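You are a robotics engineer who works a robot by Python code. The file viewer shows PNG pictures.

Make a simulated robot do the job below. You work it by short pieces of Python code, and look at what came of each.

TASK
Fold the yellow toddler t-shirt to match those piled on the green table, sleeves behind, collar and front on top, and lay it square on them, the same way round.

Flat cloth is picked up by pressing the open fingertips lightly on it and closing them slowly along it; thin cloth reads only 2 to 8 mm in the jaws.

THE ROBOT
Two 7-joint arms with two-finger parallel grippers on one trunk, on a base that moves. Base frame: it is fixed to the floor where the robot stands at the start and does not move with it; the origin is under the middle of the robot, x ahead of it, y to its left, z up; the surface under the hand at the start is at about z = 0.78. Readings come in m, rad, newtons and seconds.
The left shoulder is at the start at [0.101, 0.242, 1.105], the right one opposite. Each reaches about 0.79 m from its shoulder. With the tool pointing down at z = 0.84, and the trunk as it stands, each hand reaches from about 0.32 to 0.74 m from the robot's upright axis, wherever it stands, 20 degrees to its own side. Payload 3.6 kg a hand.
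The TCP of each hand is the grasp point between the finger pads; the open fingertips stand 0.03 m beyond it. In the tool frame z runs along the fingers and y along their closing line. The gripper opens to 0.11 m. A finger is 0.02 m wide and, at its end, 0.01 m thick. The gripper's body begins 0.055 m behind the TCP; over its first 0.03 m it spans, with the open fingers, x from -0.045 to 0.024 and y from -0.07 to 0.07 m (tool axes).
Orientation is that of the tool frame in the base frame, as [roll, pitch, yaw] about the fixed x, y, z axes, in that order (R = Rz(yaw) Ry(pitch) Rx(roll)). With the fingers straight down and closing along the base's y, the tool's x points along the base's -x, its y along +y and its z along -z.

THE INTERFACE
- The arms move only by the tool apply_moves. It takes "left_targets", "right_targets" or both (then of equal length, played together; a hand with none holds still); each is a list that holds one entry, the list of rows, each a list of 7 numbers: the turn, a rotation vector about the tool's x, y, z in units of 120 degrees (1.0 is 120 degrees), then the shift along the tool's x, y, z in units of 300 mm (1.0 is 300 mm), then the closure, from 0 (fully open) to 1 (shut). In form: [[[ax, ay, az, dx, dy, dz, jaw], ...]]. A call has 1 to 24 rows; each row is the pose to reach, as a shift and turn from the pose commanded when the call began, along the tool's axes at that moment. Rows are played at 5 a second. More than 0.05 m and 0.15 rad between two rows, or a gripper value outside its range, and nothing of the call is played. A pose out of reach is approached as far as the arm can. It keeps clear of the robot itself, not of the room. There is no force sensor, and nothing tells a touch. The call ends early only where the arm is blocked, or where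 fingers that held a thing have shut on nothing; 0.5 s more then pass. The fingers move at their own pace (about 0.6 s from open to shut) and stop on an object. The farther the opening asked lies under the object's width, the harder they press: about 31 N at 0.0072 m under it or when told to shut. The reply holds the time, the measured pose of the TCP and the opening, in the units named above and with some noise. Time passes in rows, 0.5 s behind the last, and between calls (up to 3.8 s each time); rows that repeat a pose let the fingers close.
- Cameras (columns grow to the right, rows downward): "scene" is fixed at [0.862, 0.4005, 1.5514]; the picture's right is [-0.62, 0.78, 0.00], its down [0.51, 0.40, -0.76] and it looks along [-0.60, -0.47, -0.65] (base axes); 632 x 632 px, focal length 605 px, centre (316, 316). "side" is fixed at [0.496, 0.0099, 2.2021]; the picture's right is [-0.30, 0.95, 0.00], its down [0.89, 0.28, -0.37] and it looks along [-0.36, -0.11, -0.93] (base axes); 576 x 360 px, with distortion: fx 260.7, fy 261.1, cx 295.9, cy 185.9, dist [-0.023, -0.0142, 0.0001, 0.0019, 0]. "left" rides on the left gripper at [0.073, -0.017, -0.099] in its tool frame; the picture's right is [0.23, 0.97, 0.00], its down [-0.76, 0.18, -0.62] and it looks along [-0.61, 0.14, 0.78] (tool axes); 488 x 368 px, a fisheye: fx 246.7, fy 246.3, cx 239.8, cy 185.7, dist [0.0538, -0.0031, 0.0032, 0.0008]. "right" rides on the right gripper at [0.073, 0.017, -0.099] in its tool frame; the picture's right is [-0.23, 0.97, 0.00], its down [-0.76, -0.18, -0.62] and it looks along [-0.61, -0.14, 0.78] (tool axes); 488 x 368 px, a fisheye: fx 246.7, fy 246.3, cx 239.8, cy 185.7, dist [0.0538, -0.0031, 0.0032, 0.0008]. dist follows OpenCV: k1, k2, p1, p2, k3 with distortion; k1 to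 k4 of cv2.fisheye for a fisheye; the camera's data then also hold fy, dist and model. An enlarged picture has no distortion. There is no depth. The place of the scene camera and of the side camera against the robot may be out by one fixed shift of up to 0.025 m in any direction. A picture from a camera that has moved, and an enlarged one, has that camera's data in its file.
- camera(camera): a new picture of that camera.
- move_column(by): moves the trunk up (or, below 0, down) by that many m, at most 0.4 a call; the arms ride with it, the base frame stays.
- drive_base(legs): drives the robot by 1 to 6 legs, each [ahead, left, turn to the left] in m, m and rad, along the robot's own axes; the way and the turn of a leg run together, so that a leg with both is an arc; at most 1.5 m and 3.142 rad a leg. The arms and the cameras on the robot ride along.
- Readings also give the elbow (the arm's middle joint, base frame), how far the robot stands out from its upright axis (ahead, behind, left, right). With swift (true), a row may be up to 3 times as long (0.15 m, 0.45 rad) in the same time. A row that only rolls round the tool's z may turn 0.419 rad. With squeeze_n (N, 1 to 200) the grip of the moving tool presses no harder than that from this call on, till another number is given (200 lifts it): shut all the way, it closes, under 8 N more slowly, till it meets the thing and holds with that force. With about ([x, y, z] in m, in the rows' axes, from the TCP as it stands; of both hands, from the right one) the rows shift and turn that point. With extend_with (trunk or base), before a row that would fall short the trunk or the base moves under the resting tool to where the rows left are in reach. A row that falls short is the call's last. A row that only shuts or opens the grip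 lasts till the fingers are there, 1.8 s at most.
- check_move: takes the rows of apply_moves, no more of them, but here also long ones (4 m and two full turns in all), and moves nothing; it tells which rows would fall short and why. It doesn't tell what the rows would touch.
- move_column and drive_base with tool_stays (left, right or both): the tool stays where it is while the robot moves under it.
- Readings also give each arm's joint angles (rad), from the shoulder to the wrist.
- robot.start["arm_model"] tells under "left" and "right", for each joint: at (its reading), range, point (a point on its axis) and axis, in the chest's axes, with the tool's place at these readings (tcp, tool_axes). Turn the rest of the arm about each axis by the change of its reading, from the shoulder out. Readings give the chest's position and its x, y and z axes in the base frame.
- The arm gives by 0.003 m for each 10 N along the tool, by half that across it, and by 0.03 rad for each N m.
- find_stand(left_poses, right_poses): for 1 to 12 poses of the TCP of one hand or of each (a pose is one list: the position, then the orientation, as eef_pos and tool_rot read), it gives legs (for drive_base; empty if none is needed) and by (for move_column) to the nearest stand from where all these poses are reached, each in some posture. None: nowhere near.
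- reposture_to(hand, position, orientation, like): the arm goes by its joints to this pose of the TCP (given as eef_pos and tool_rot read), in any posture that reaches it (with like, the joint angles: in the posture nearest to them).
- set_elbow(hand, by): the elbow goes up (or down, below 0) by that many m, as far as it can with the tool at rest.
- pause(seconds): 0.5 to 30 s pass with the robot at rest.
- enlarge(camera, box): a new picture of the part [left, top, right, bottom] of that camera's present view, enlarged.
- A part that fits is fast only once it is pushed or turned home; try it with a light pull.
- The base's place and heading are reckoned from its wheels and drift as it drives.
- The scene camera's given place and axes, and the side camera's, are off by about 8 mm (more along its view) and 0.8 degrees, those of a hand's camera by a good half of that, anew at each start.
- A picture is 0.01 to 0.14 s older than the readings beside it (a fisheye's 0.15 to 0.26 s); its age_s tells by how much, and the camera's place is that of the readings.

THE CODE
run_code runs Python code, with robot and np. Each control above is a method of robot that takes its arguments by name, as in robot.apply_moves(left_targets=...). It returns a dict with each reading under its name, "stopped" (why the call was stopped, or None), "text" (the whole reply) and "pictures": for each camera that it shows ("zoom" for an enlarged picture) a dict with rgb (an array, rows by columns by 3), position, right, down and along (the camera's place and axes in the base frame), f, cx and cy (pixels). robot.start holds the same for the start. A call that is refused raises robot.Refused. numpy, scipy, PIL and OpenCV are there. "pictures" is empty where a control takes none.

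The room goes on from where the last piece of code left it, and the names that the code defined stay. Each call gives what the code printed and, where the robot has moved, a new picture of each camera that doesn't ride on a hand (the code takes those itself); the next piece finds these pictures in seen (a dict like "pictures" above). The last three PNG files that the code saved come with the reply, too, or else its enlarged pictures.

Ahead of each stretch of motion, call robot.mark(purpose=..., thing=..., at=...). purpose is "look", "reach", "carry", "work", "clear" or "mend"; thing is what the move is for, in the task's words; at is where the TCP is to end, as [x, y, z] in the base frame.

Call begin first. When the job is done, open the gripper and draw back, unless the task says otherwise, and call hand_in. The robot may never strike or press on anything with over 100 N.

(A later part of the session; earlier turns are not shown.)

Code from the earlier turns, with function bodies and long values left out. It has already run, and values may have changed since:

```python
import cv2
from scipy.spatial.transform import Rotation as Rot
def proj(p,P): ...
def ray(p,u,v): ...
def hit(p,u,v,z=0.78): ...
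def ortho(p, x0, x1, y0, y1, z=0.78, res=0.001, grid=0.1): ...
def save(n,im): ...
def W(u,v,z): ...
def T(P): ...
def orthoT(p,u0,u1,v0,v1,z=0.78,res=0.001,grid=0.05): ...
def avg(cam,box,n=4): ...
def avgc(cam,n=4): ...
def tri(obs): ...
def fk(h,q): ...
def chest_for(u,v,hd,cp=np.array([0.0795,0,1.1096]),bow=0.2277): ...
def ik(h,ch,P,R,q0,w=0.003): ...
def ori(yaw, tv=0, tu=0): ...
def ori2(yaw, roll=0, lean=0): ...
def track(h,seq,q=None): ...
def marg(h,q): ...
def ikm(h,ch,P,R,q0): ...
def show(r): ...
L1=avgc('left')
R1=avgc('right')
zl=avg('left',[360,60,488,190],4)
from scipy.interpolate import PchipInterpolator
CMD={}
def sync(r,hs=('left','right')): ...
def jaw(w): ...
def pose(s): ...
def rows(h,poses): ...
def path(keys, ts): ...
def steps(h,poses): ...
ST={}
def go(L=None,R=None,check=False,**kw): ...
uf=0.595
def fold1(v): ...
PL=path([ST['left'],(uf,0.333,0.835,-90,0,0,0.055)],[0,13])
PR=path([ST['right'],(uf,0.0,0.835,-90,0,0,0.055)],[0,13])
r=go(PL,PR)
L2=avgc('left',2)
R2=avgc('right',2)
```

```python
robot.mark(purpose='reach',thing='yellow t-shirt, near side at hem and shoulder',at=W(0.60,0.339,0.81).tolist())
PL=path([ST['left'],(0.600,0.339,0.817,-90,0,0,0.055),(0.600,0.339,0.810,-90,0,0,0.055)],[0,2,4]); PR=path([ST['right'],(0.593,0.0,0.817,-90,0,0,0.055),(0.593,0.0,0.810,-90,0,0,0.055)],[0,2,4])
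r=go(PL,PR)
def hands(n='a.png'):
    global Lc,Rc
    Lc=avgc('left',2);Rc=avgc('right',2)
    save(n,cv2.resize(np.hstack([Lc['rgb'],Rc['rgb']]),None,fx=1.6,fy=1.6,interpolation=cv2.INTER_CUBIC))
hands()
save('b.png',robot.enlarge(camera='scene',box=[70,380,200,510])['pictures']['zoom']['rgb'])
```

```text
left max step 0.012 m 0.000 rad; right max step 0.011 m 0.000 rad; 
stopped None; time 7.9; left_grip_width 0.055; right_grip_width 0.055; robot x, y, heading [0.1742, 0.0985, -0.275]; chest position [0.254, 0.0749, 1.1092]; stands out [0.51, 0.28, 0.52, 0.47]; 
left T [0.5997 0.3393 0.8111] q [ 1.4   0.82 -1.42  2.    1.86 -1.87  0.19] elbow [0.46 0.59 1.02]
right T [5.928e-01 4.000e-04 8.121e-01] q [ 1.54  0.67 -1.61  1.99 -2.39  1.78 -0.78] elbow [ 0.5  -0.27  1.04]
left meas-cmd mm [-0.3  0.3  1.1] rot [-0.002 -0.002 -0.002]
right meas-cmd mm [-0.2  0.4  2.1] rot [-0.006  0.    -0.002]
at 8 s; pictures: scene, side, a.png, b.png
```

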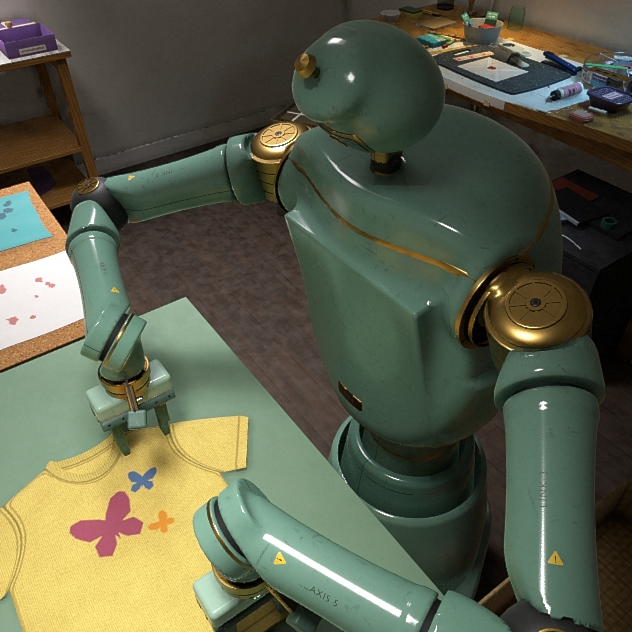

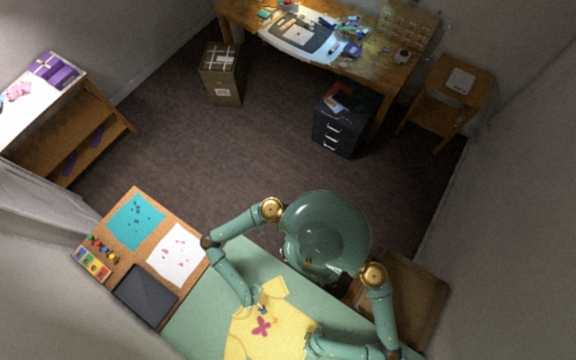

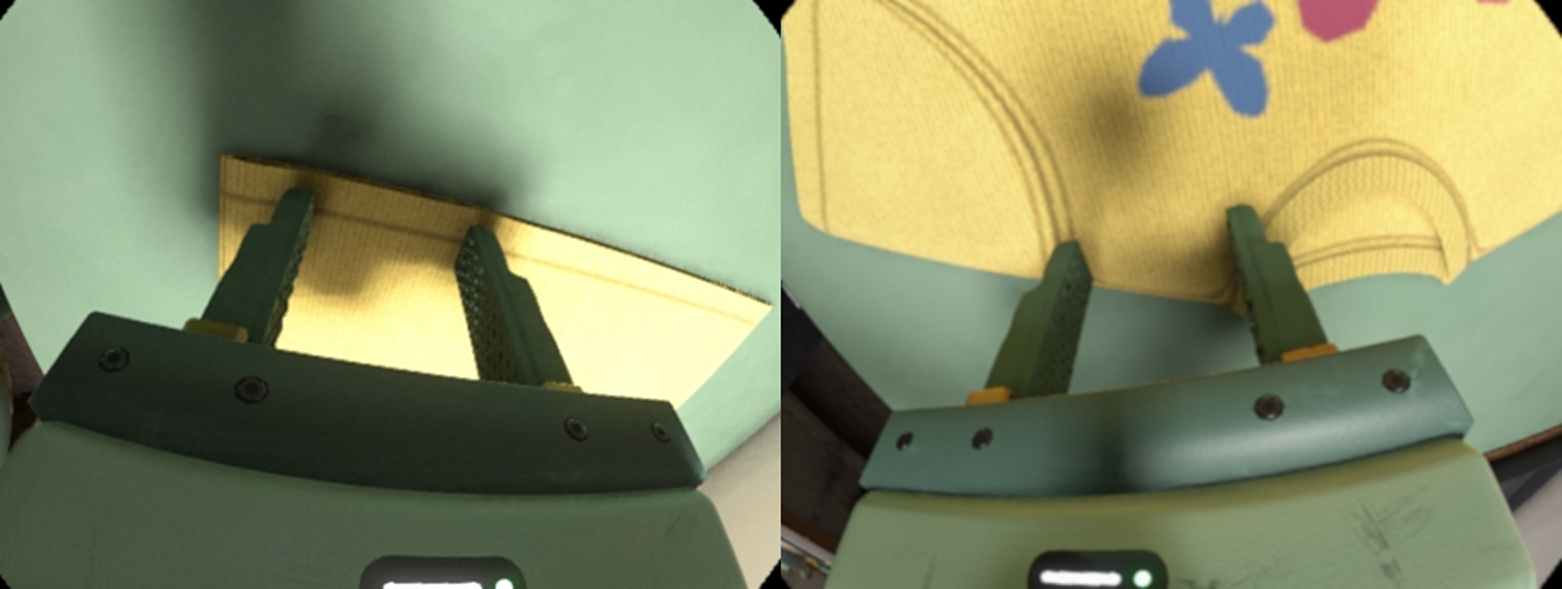

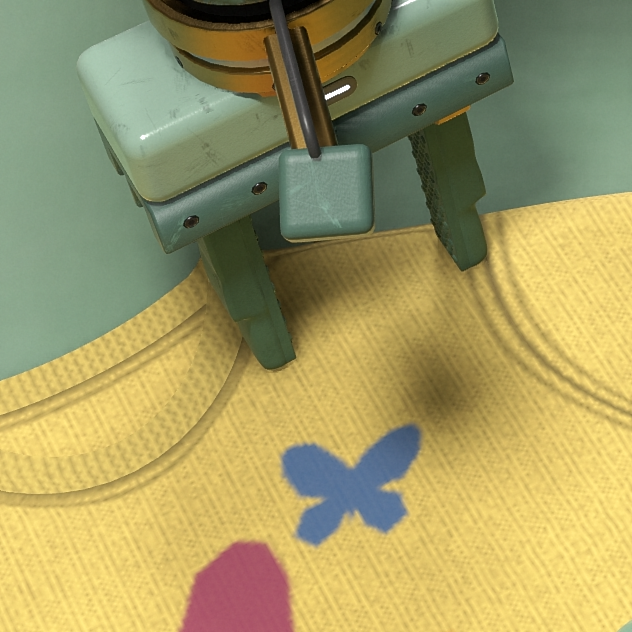

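```python
robot.mark(purpose='work',thing='yellow t-shirt, pinch the near fold line',at=W(0.60,0.339,0.808).tolist())
ws=[0.055,0.049,0.042,0.035,0.028,0.021,0.014,0.0,0.0]
r=go([(0.600,0.339,0.8075,-90,0,0,w) for w in ws],[(0.593,0.0,0.809,-90,0,0,w) for w in ws])
hands()
save('b.png',robot.enlarge(camera='scene',box=[0,330,320,632])['pictures']['zoom']['rgb'])
```

```text
left max step 0.003 m 0.000 rad; right max step 0.001 m 0.000 rad; 
stopped None; time 15.1; left_grip_width 0.0055; right_grip_width 0.0048; robot x, y, heading [0.1742, 0.0985, -0.275]; chest position [0.2537, 0.0751, 1.1092]; stands out [0.51, 0.28, 0.52, 0.47]; 
left T [0.5993 0.3389 0.8095] q [ 1.39  0.82 -1.42  2.    1.85 -1.87  0.18] elbow [0.46 0.59 1.02]
right T [5.928e-01 3.000e-04 8.120e-01] q [ 1.54  0.67 -1.61  1.99 -2.39  1.77 -0.78] elbow [ 0.5  -0.27  1.04]
left meas-cmd mm [-0.7 -0.1  2. ] rot [-0.002 -0.003 -0.   ]
right meas-cmd mm [-0.2  0.3  3. ] rot [-0.006  0.001 -0.   ]
at 15 s; pictures: scene, side, a.png, b.png
```

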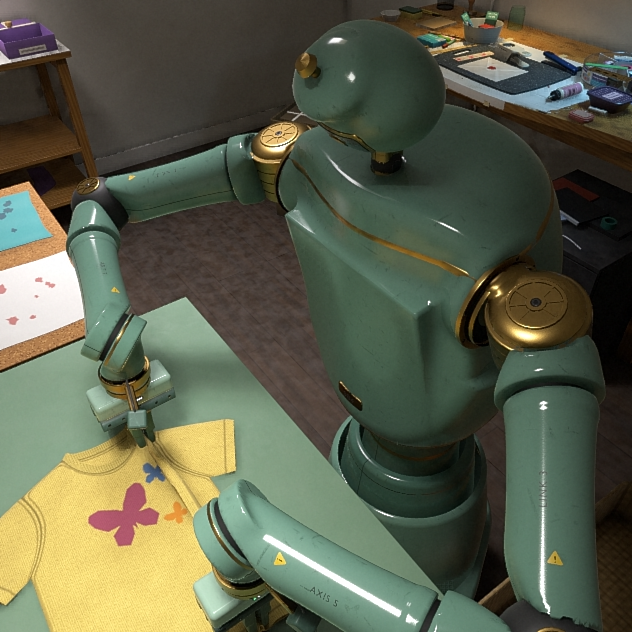

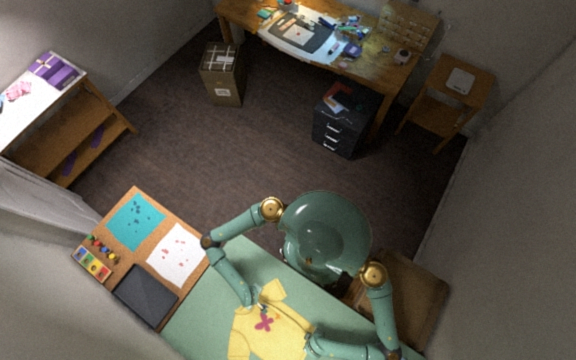

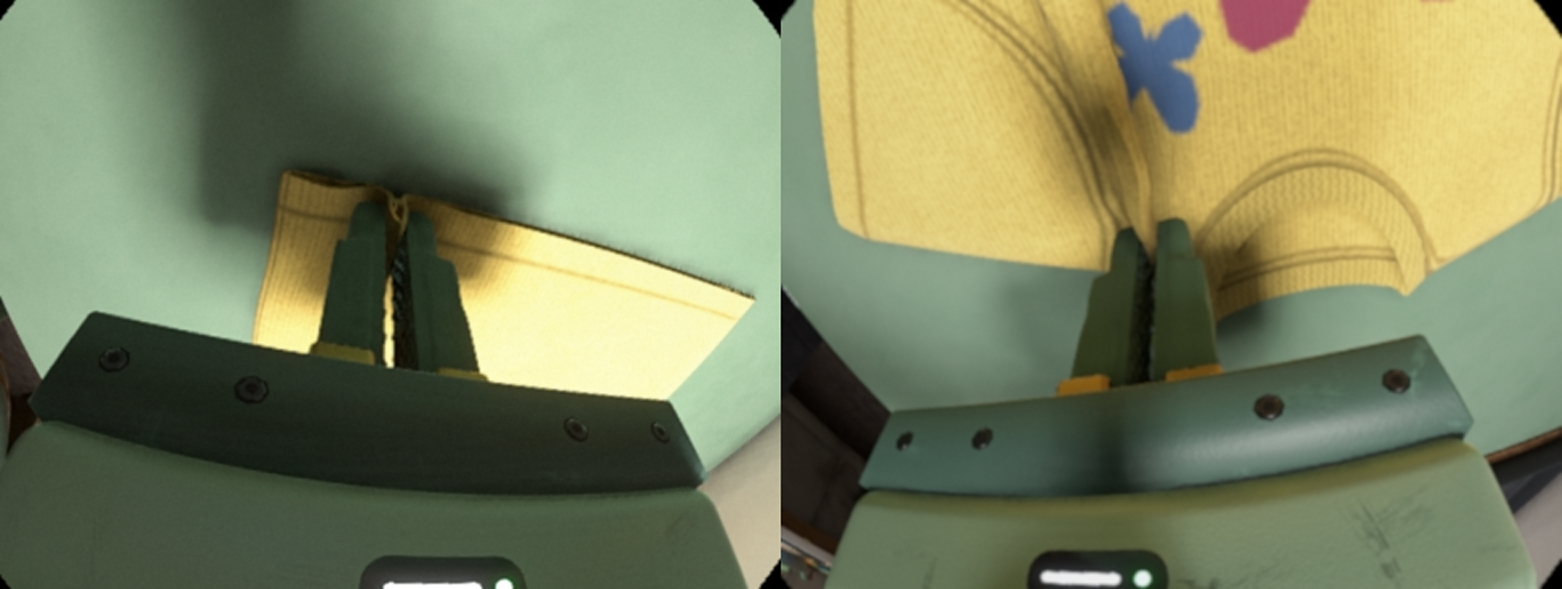

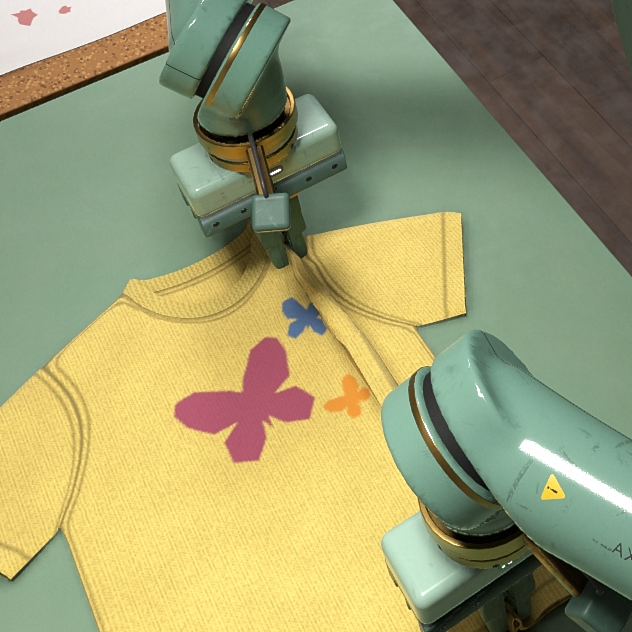

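```python
robot.mark(purpose='work',thing='yellow t-shirt, fold the near side and sleeve under',at=W(0.75,0.341,0.965).tolist())
ts=[0,2,6,11]
PL=path([ST['left'],(0.612,0.340,0.828,-90,0,0,0),(0.675,0.341,0.895,-90,0,0,0),(0.752,0.341,0.963,-90,0,0,0)],ts)
PR=path([ST['right'],(0.605,-0.001,0.830,-90,0,0,0),(0.668,-0.002,0.897,-90,0,0,0),(0.745,-0.002,0.965,-90,0,0,0)],ts)
r=go(PL,PR)
hands()
save('b.png',robot.enlarge(camera='scene',box=[0,330,320,632])['pictures']['zoom']['rgb'])
save('c.png',cv2.resize(robot.enlarge(camera='side',box=[200,260,360,360])['pictures']['zoom']['rgb'],None,fx=1.5,fy=1.5))
```

```text
left max step 0.026 m 0.000 rad; right max step 0.026 m 0.000 rad; 
stopped None; time 17.8; left_grip_width 0.0055; right_grip_width 0.0046; robot x, y, heading [0.1742, 0.0985, -0.275]; chest position [0.2543, 0.075, 1.1091]; stands out [0.66, 0.28, 0.45, 0.41]; 
left T [0.7509 0.3413 0.9642] q [ 1.78  0.53 -1.37  1.31  2.26 -2.18 -0.04] elbow [0.53 0.52 1.11]
right T [ 0.7448 -0.0015  0.9664] q [ 1.92  0.44 -1.6   1.31 -2.12  1.98 -1.35] elbow [ 0.54 -0.21  1.14]
left meas-cmd mm [-1.1  0.3  1.2] rot [-0.002  0.002 -0.002]
right meas-cmd mm [-0.2  0.5  1.4] rot [-0.002  0.004 -0.001]
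at 19 s; pictures: scene, side, a.png, b.png, c.png
```

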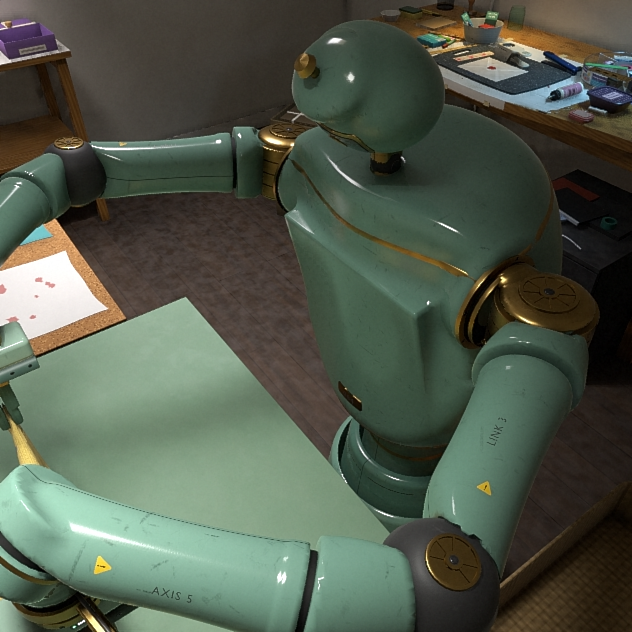

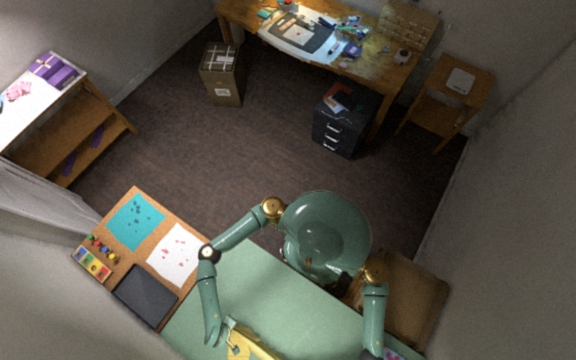

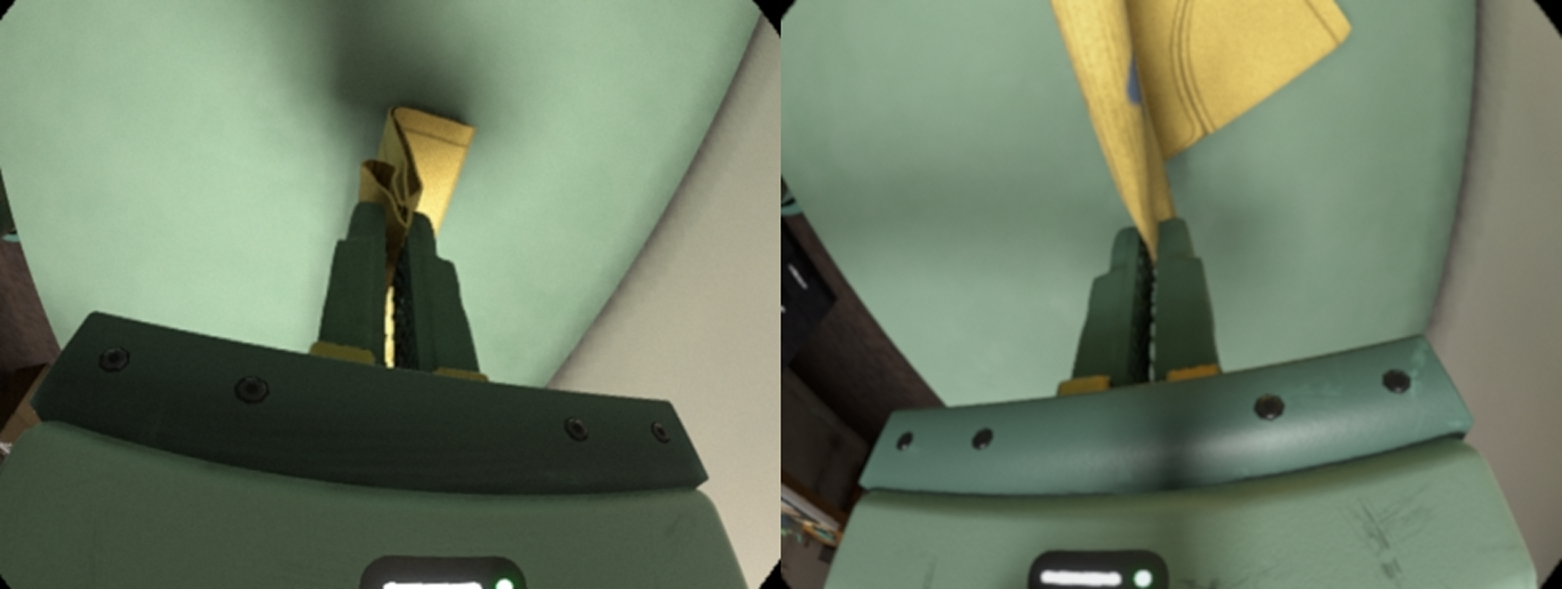

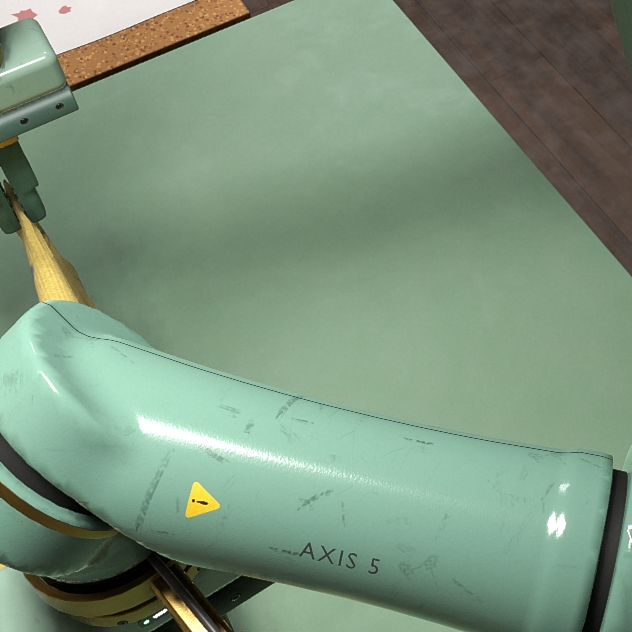

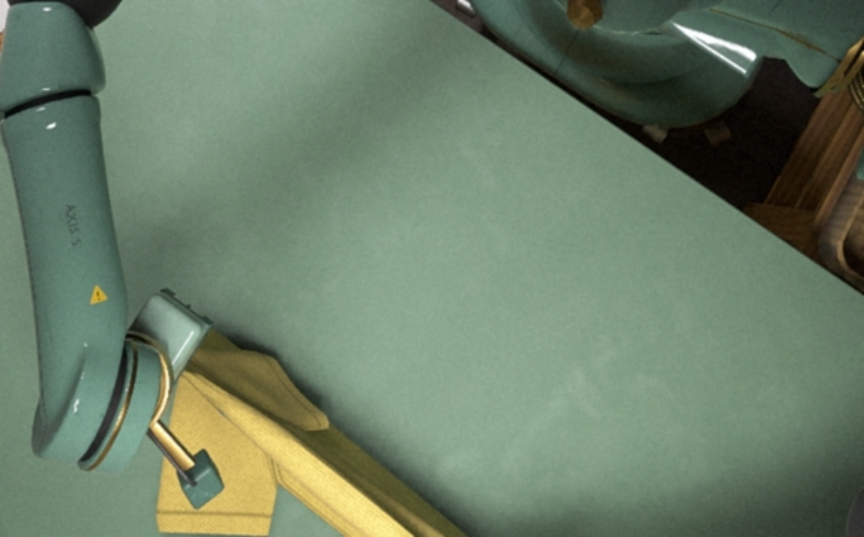

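```python
save('a.png',cv2.resize(robot.enlarge(camera='left',box=[200,55,310,165])['pictures']['zoom']['rgb'],None,fx=1.5,fy=1.5))
save('b.png',cv2.resize(avg('side',[225,320,305,360],3)['rgb'],None,fx=1.8,fy=1.8))
```

```text
at 19 s; pictures: a.png, b.png
```

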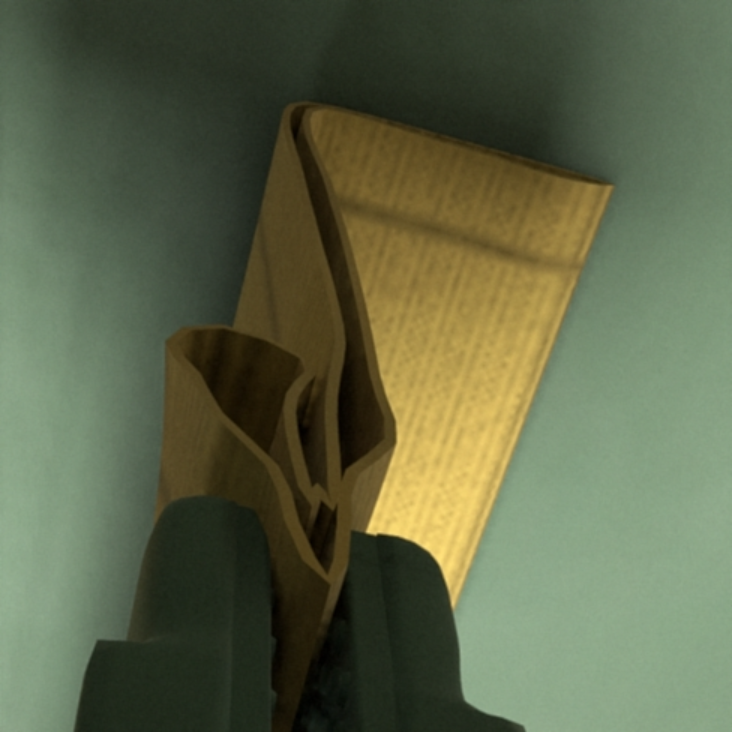

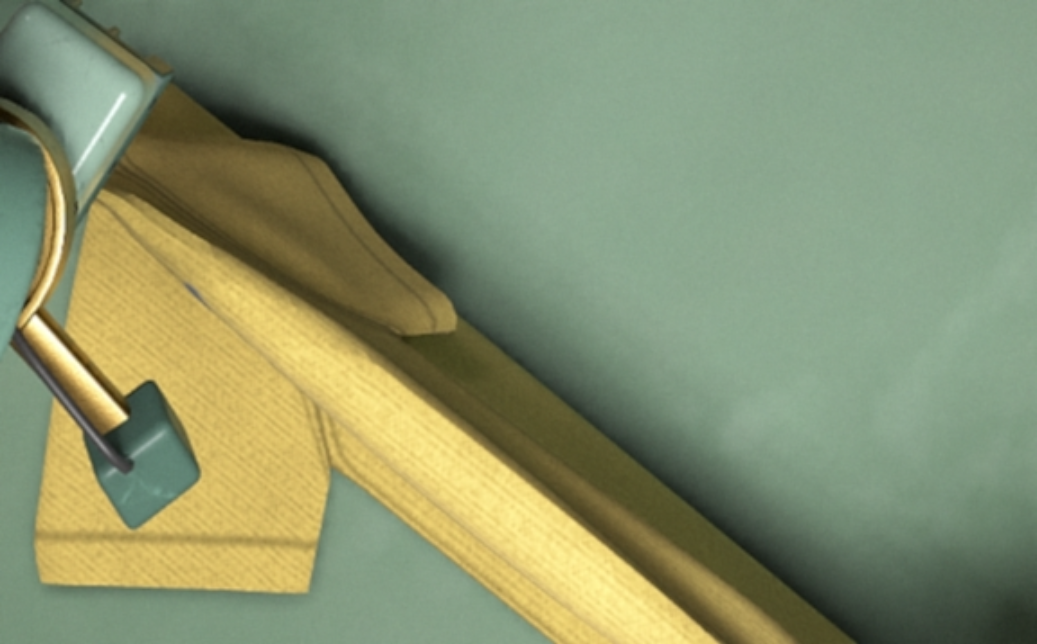

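```python
def t2c(s):
    s=np.array(s,float); s[:3]-=0.03*T(ori2(*s[3:6])[:,2]); return s
def c2t(s):
    s=np.array(s,float); s[:3]+=0.03*T(ori2(*s[3:6])[:,2]); return s
def tpath(h,keys,ts): return [t2c(s) for s in path([c2t(ST[h])]+list(keys),ts)]
ts=[0,6,11,15]
PL=tpath('left',[(0.682,0.341,0.860,-90,-14,0,0),(0.622,0.341,0.806,-90,-27,0,0),(0.585,0.341,0.791,-90,-30,0,0)],ts)
PR=tpath('right',[(0.675,-0.002,0.862,-90,-14,0,0),(0.615,-0.002,0.808,-90,-27,0,0),(0.578,-0.002,0.793,-90,-30,0,0)],ts)
c=go(PL,PR,check=True)
if 'every row' in c['text']:
    robot.mark(purpose='work',thing='yellow t-shirt, fold the near side and sleeve under',at=W(*PL[-1][:3]).tolist())
    r=go(PL,PR)
    hands()
    save('b.png',robot.enlarge(camera='scene',box=[0,330,320,632])['pictures']['zoom']['rgb'])
    save('c.png',orthoT(avg('side',[180,260,400,360],2),0.45,1.0,-0.12,0.45,res=0.0007))
```

```text
left max step 0.019 m 0.053 rad; right max step 0.019 m 0.053 rad; every row is in reach
left max step 0.019 m 0.053 rad; right max step 0.019 m 0.053 rad; 
stopped None; time 22.9; left_grip_width 0.0053; right_grip_width 0.0044; robot x, y, heading [0.1742, 0.0985, -0.275]; chest position [0.254, 0.0749, 1.1095]; stands out [0.45, 0.28, 0.55, 0.43]; 
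left T [0.5698 0.3407 0.8186] q [ 1.2   0.96 -1.44  2.43  1.13 -1.82  0.45] elbow [0.41 0.62 1.  ]
right T [ 0.5631 -0.0017  0.8202] q [ 2.08  0.46 -2.38  2.4  -2.85  1.41  0.24] elbow [ 0.53 -0.22  1.17]
left meas-cmd mm [-0.2 -0.3  1.6] rot [ 0.002 -0.004  0.002]
right meas-cmd mm [0.1 0.3 1.2] rot [0.003 0.002 0.003]
at 23 s; pictures: scene, side, a.png, b.png, c.png
```

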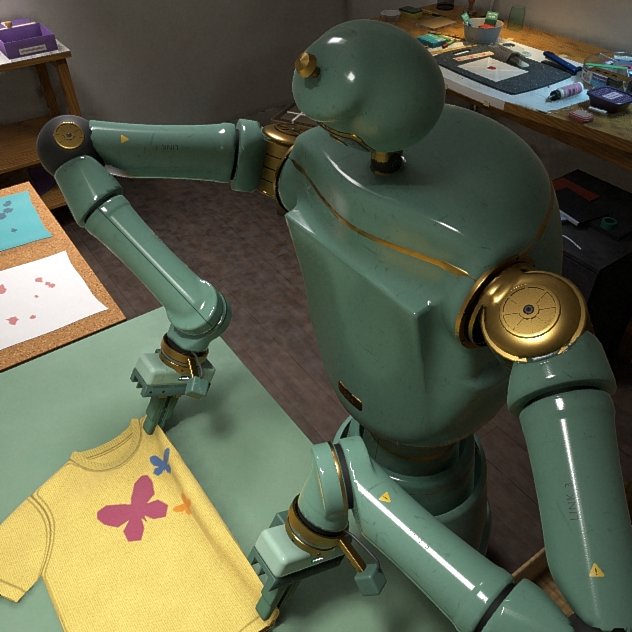

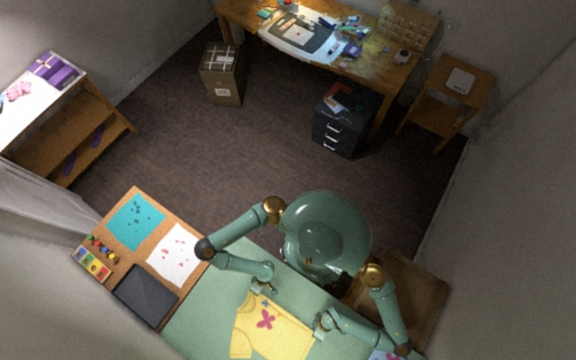

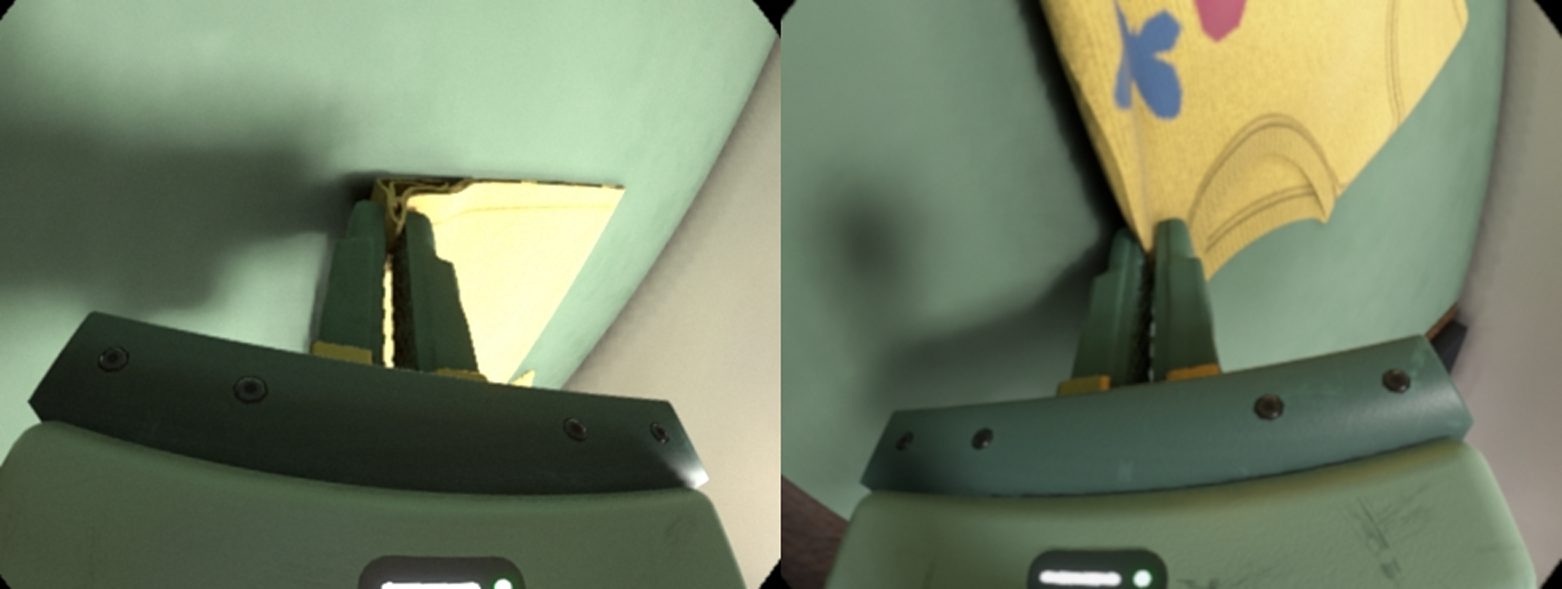

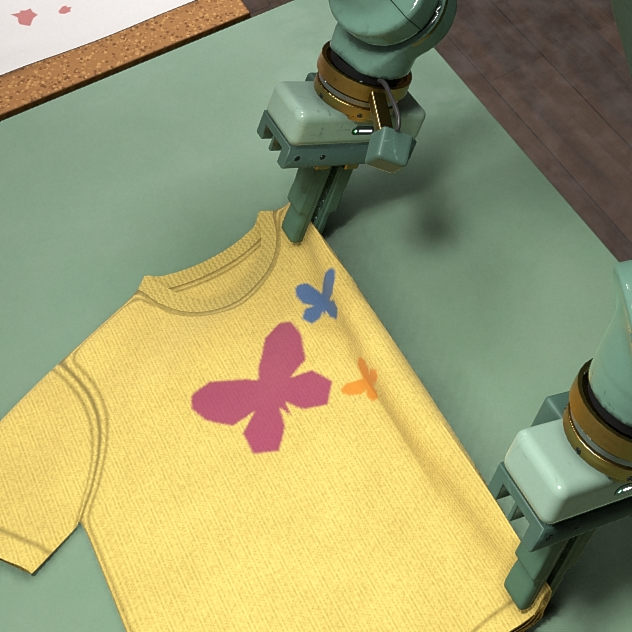

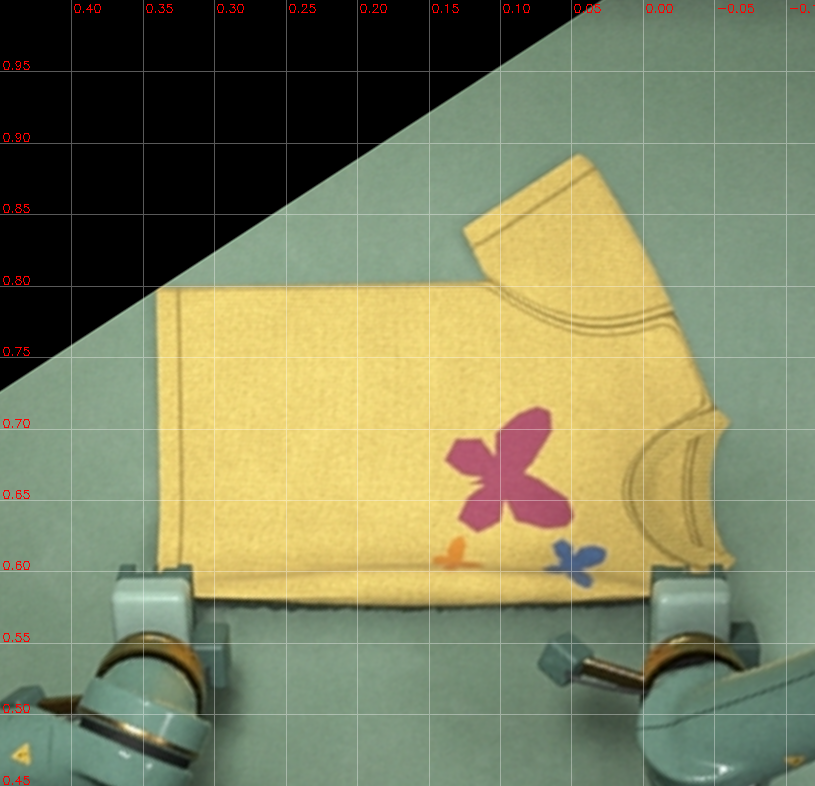

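```python
robot.mark(purpose='clear',thing='yellow t-shirt, near fold',at=W(0.55,0.341,0.86).tolist())
def rel(h,v,du,dz):
    s0=ST[h].copy(); s0[6]=0.024
    k0=c2t(s0)
    ks=[k0,(0.562+du,v,0.800+dz,-90,-23,0,0.03),(0.556+du,v,0.83+dz,-90,-17,0,0.04)]
    return [s0]+[t2c(s) for s in path(ks,[0,3,5])]
PL=rel('left',0.341,0.003,0);PR=rel('right',-0.002,-0.004,0.002)
c=go(PL,PR,check=True)
if 'every row' in c['text']:
    r=go(PL,PR)
    robot.mark(purpose='reach',thing='yellow t-shirt, far side at hem and shoulder',at=W(0.727,0.341,0.81).tolist())
    PL=path([ST['left'],(0.64,0.341,0.872,-90,-6,0,0.05),(0.727,0.341,0.84,-90,0,0,0.055)],[0,3,7])
    PR=path([ST['right'],(0.635,0.0,0.872,-90,-6,0,0.05),(0.725,0.002,0.84,-90,0,0,0.055)],[0,3,7])
    r=go(PL,PR)
    hands()
    save('b.png',np.hstack([orthoT(Lc,0.54,0.84,0.18,0.44,z=0.783,res=0.0004),orthoT(Rc,0.54,0.84,-0.1,0.16,z=0.783,res=0.0004)]))
    save('c.png',orthoT(avg('side',[180,260,400,360],2),0.45,1.0,-0.12,0.45,res=0.0007))
```

```text
left max step 0.019 m 0.055 rad; right max step 0.019 m 0.055 rad; every row is in reach
left max step 0.019 m 0.055 rad; right max step 0.019 m 0.055 rad; 
stopped None; time 25.5; left_grip_width 0.0403; right_grip_width 0.0395; robot x, y, heading [0.1742, 0.0986, -0.275]; chest position [0.2541, 0.0749, 1.1095]; stands out [0.44, 0.28, 0.55, 0.46]; 
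left T [0.5492 0.3406 0.86  ] q [ 1.39  0.96 -1.39  2.44  1.64 -1.96  0.5 ] elbow [0.43 0.62 1.03]
right T [ 0.543  -0.0017  0.8611] q [ 2.21  0.56 -2.26  2.41 -2.37  1.29  0.  ] elbow [ 0.51 -0.25  1.2 ]
left meas-cmd mm [-1.  -0.4  1.3] rot [0.    0.002 0.   ]
right meas-cmd mm [-0.2  0.3  0.4] rot [-0.002  0.003 -0.002]
left max step 0.033 m 0.077 rad; right max step 0.034 m 0.077 rad; 
stopped None; time 27.4; left_grip_width 0.0533; right_grip_width 0.0546; robot x, y, heading [0.1742, 0.0985, -0.275]; chest position [0.2541, 0.0748, 1.1095]; stands out [0.64, 0.28, 0.46, 0.41]; 
left T [0.7265 0.3408 0.8405] q [ 1.48  0.58 -1.31  1.43  1.95 -1.98 -0.12] elbow [0.51 0.53 1.03]
right T [0.7246 0.0016 0.8407] q [ 2.    0.37 -2.15  1.4  -1.63  1.32 -1.03] elbow [ 0.54 -0.19  1.15]
left meas-cmd mm [-0.5 -0.2  0.5] rot [0.003 0.002 0.004]
right meas-cmd mm [-0.4 -0.4  0.7] rot [ 0.006  0.002 -0.001]
at 27 s; pictures: scene, side, a.png, b.png, c.png
```

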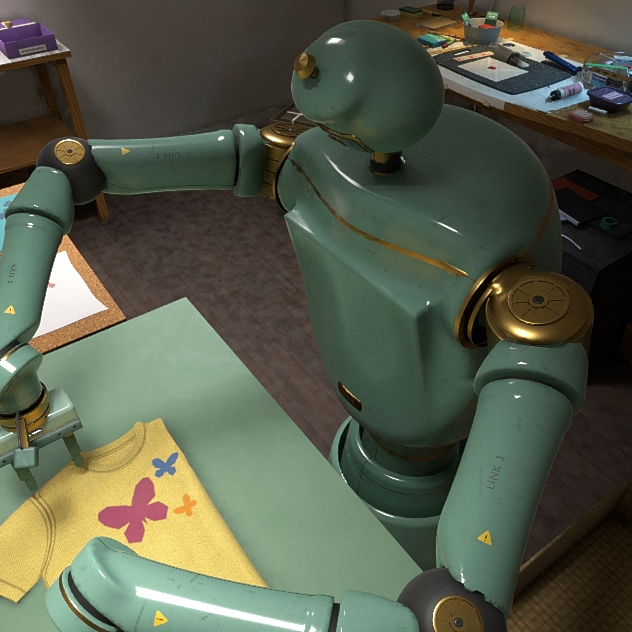

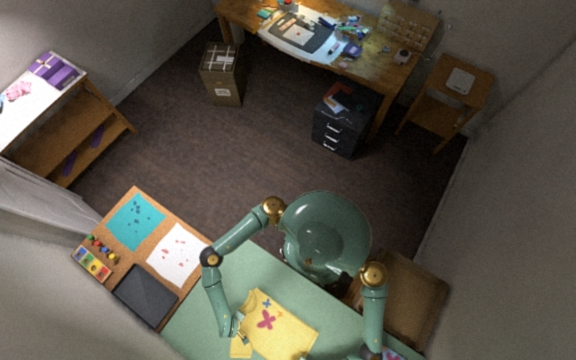

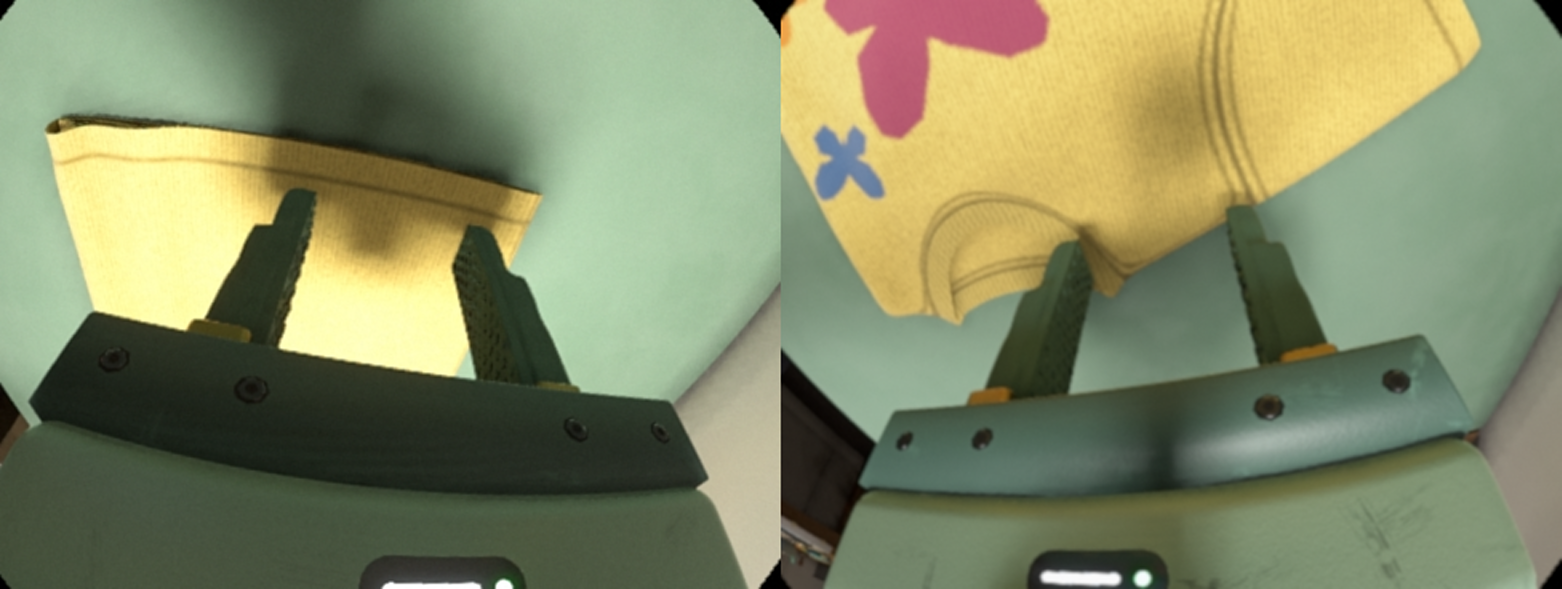

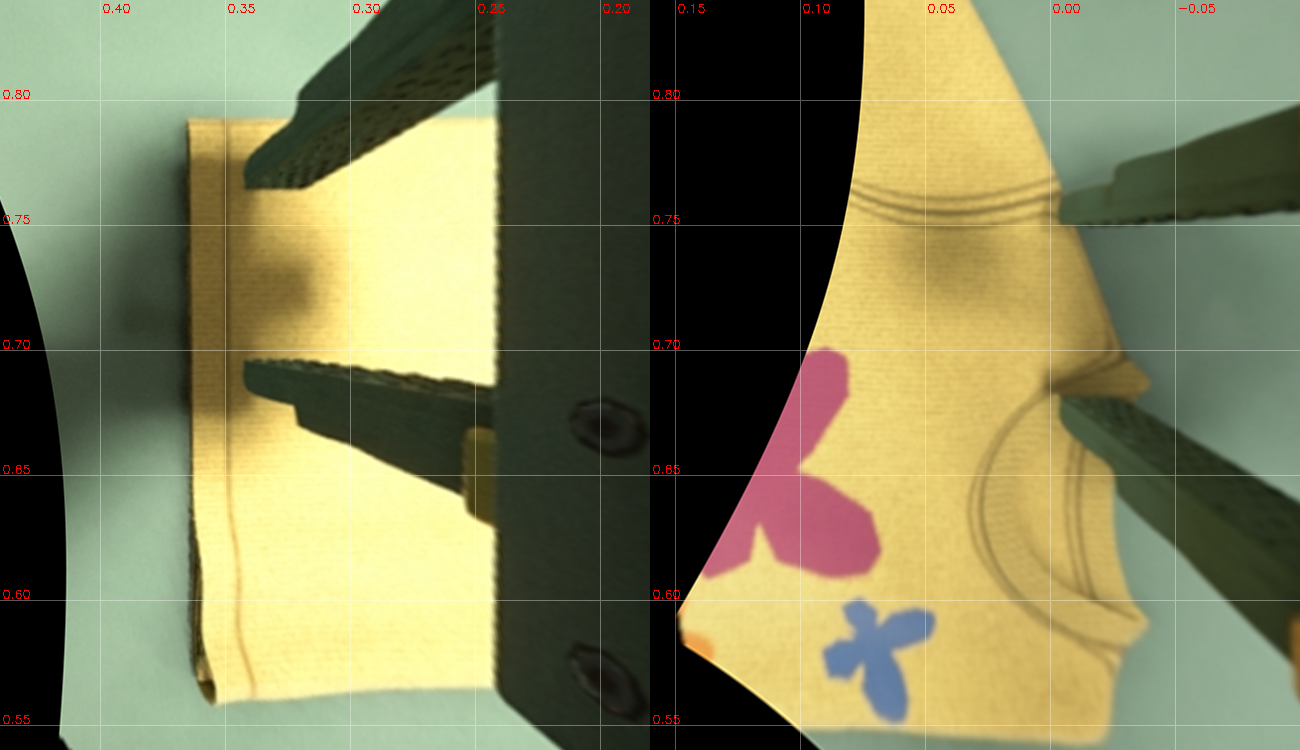

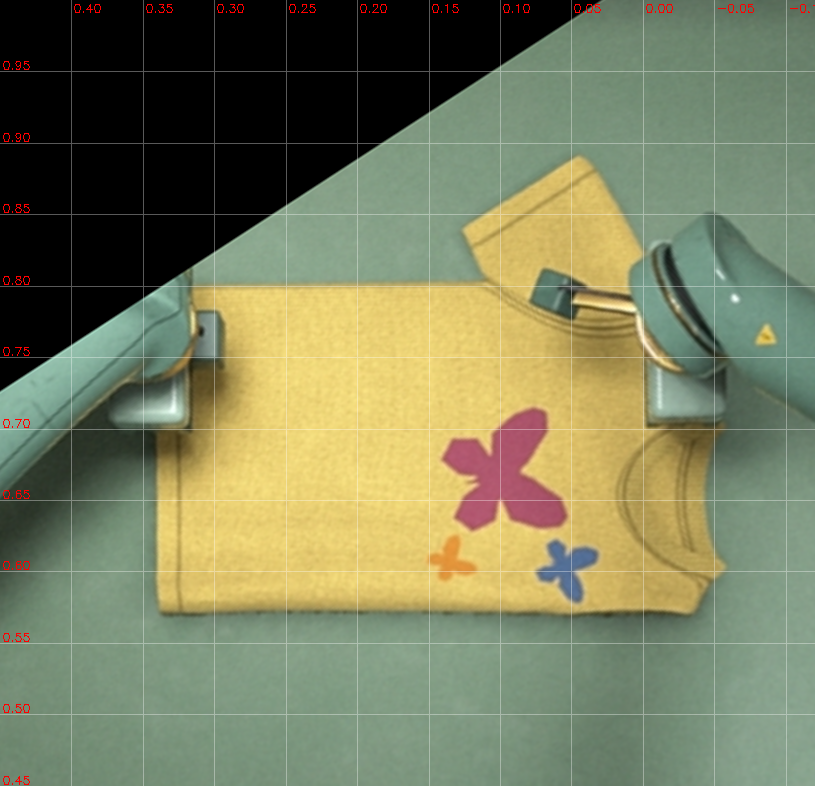

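```python
robot.mark(purpose='reach',thing='yellow t-shirt, far side at hem and shoulder',at=W(0.730,0.343,0.808).tolist())
PL=path([ST['left'],(0.730,0.343,0.818,-90,0,0,0.055),(0.730,0.343,0.8075,-90,0,0,0.055)],[0,2,4]); PR=path([ST['right'],(0.731,0.012,0.819,-90,0,0,0.055),(0.731,0.012,0.809,-90,0,0,0.055)],[0,2,4])
r=go(PL,PR)
hands()
```

```text
left max step 0.013 m 0.000 rad; right max step 0.015 m 0.000 rad; 
stopped None; time 28.6; left_grip_width 0.0533; right_grip_width 0.0546; robot x, y, heading [0.1742, 0.0986, -0.275]; chest position [0.2537, 0.0751, 1.1097]; stands out [0.65, 0.28, 0.46, 0.39]; 
left T [0.7291 0.3428 0.8094] q [ 1.42  0.56 -1.31  1.38  1.86 -1.91 -0.18] elbow [0.5  0.52 1.01]
right T [0.7308 0.0119 0.8111] q [ 1.92  0.32 -2.15  1.31 -1.64  1.28 -1.03] elbow [ 0.55 -0.17  1.13]
left meas-cmd mm [-0.9 -0.2  1.9] rot [-0.002  0.003  0.002]
right meas-cmd mm [-0.2 -0.1  2.1] rot [ 0.002  0.002 -0.   ]
at 29 s; pictures: scene, side, a.png
```

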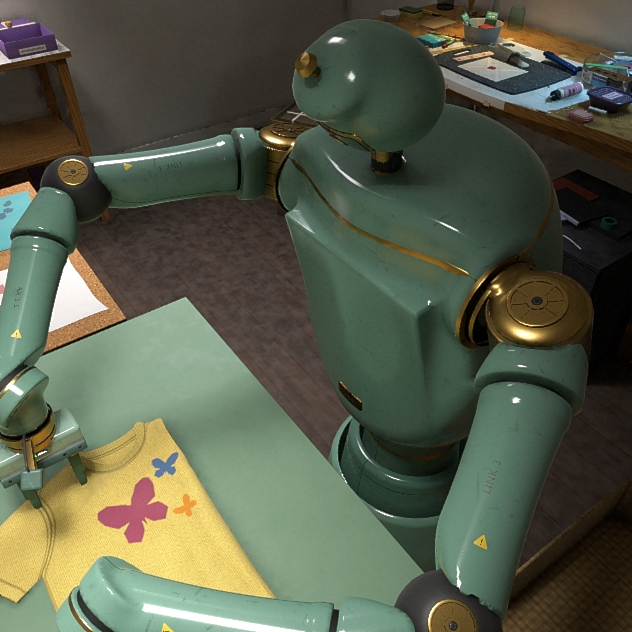

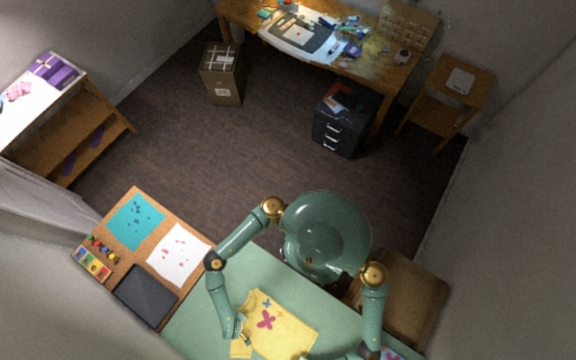

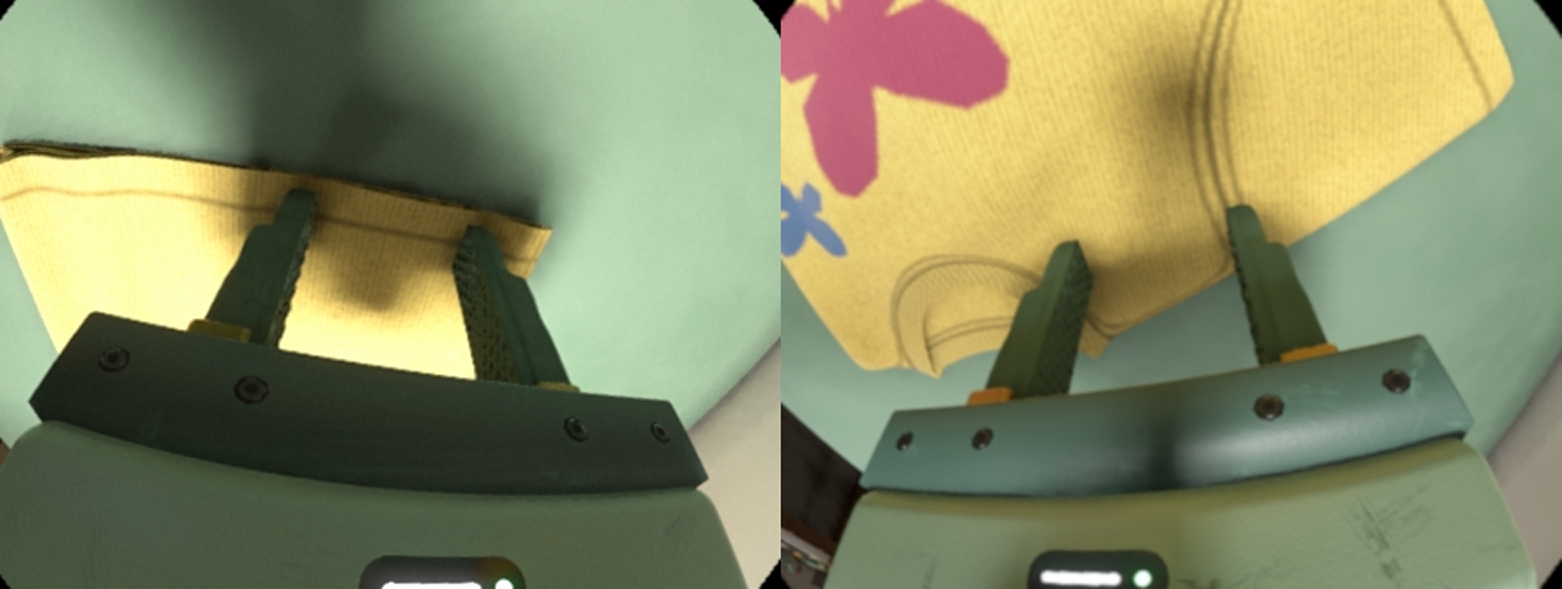

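```python
robot.mark(purpose='work',thing='yellow t-shirt, pinch the far fold line',at=W(0.706,0.343,0.807).tolist())
ws=[0.050,0.045,0.040,0.035,0.030,0.025,0.020,0.014,0.0,0.0]
sh=lambda w:(0.055-max(w,0.007))/2
r=go([(0.730-sh(w),0.343,0.8072,-90,0,0,w) for w in ws],[(0.731-sh(w),0.012,0.8084,-90,0,0,w) for w in ws])
hands()
save('b.png',robot.enlarge(camera='scene',box=[0,330,320,632])['pictures']['zoom']['rgb'])
save('c.png',orthoT(avg('side',[180,260,400,360],2),0.45,1.0,-0.12,0.45,res=0.0007))
```

```text
left max step 0.004 m 0.000 rad; right max step 0.004 m 0.000 rad; 
stopped None; time 30.8; left_grip_width 0.0046; right_grip_width 0.005; robot x, y, heading [0.1742, 0.0985, -0.275]; chest position [0.2536, 0.0754, 1.1087]; stands out [0.62, 0.28, 0.47, 0.4]; 
left T [0.7053 0.3424 0.809 ] q [ 1.41  0.62 -1.32  1.52  1.87 -1.91 -0.1 ] elbow [0.5  0.54 1.01]
right T [0.7078 0.0124 0.8114] q [ 1.97  0.35 -2.18  1.46 -1.66  1.23 -0.92] elbow [ 0.54 -0.18  1.14]
left meas-cmd mm [-0.7 -0.6  1.8] rot [-0.004  0.002  0.004]
right meas-cmd mm [0.8 0.4 3. ] rot [-0.004  0.    -0.   ]
at 31 s; pictures: scene, side, a.png, b.png, c.png
```

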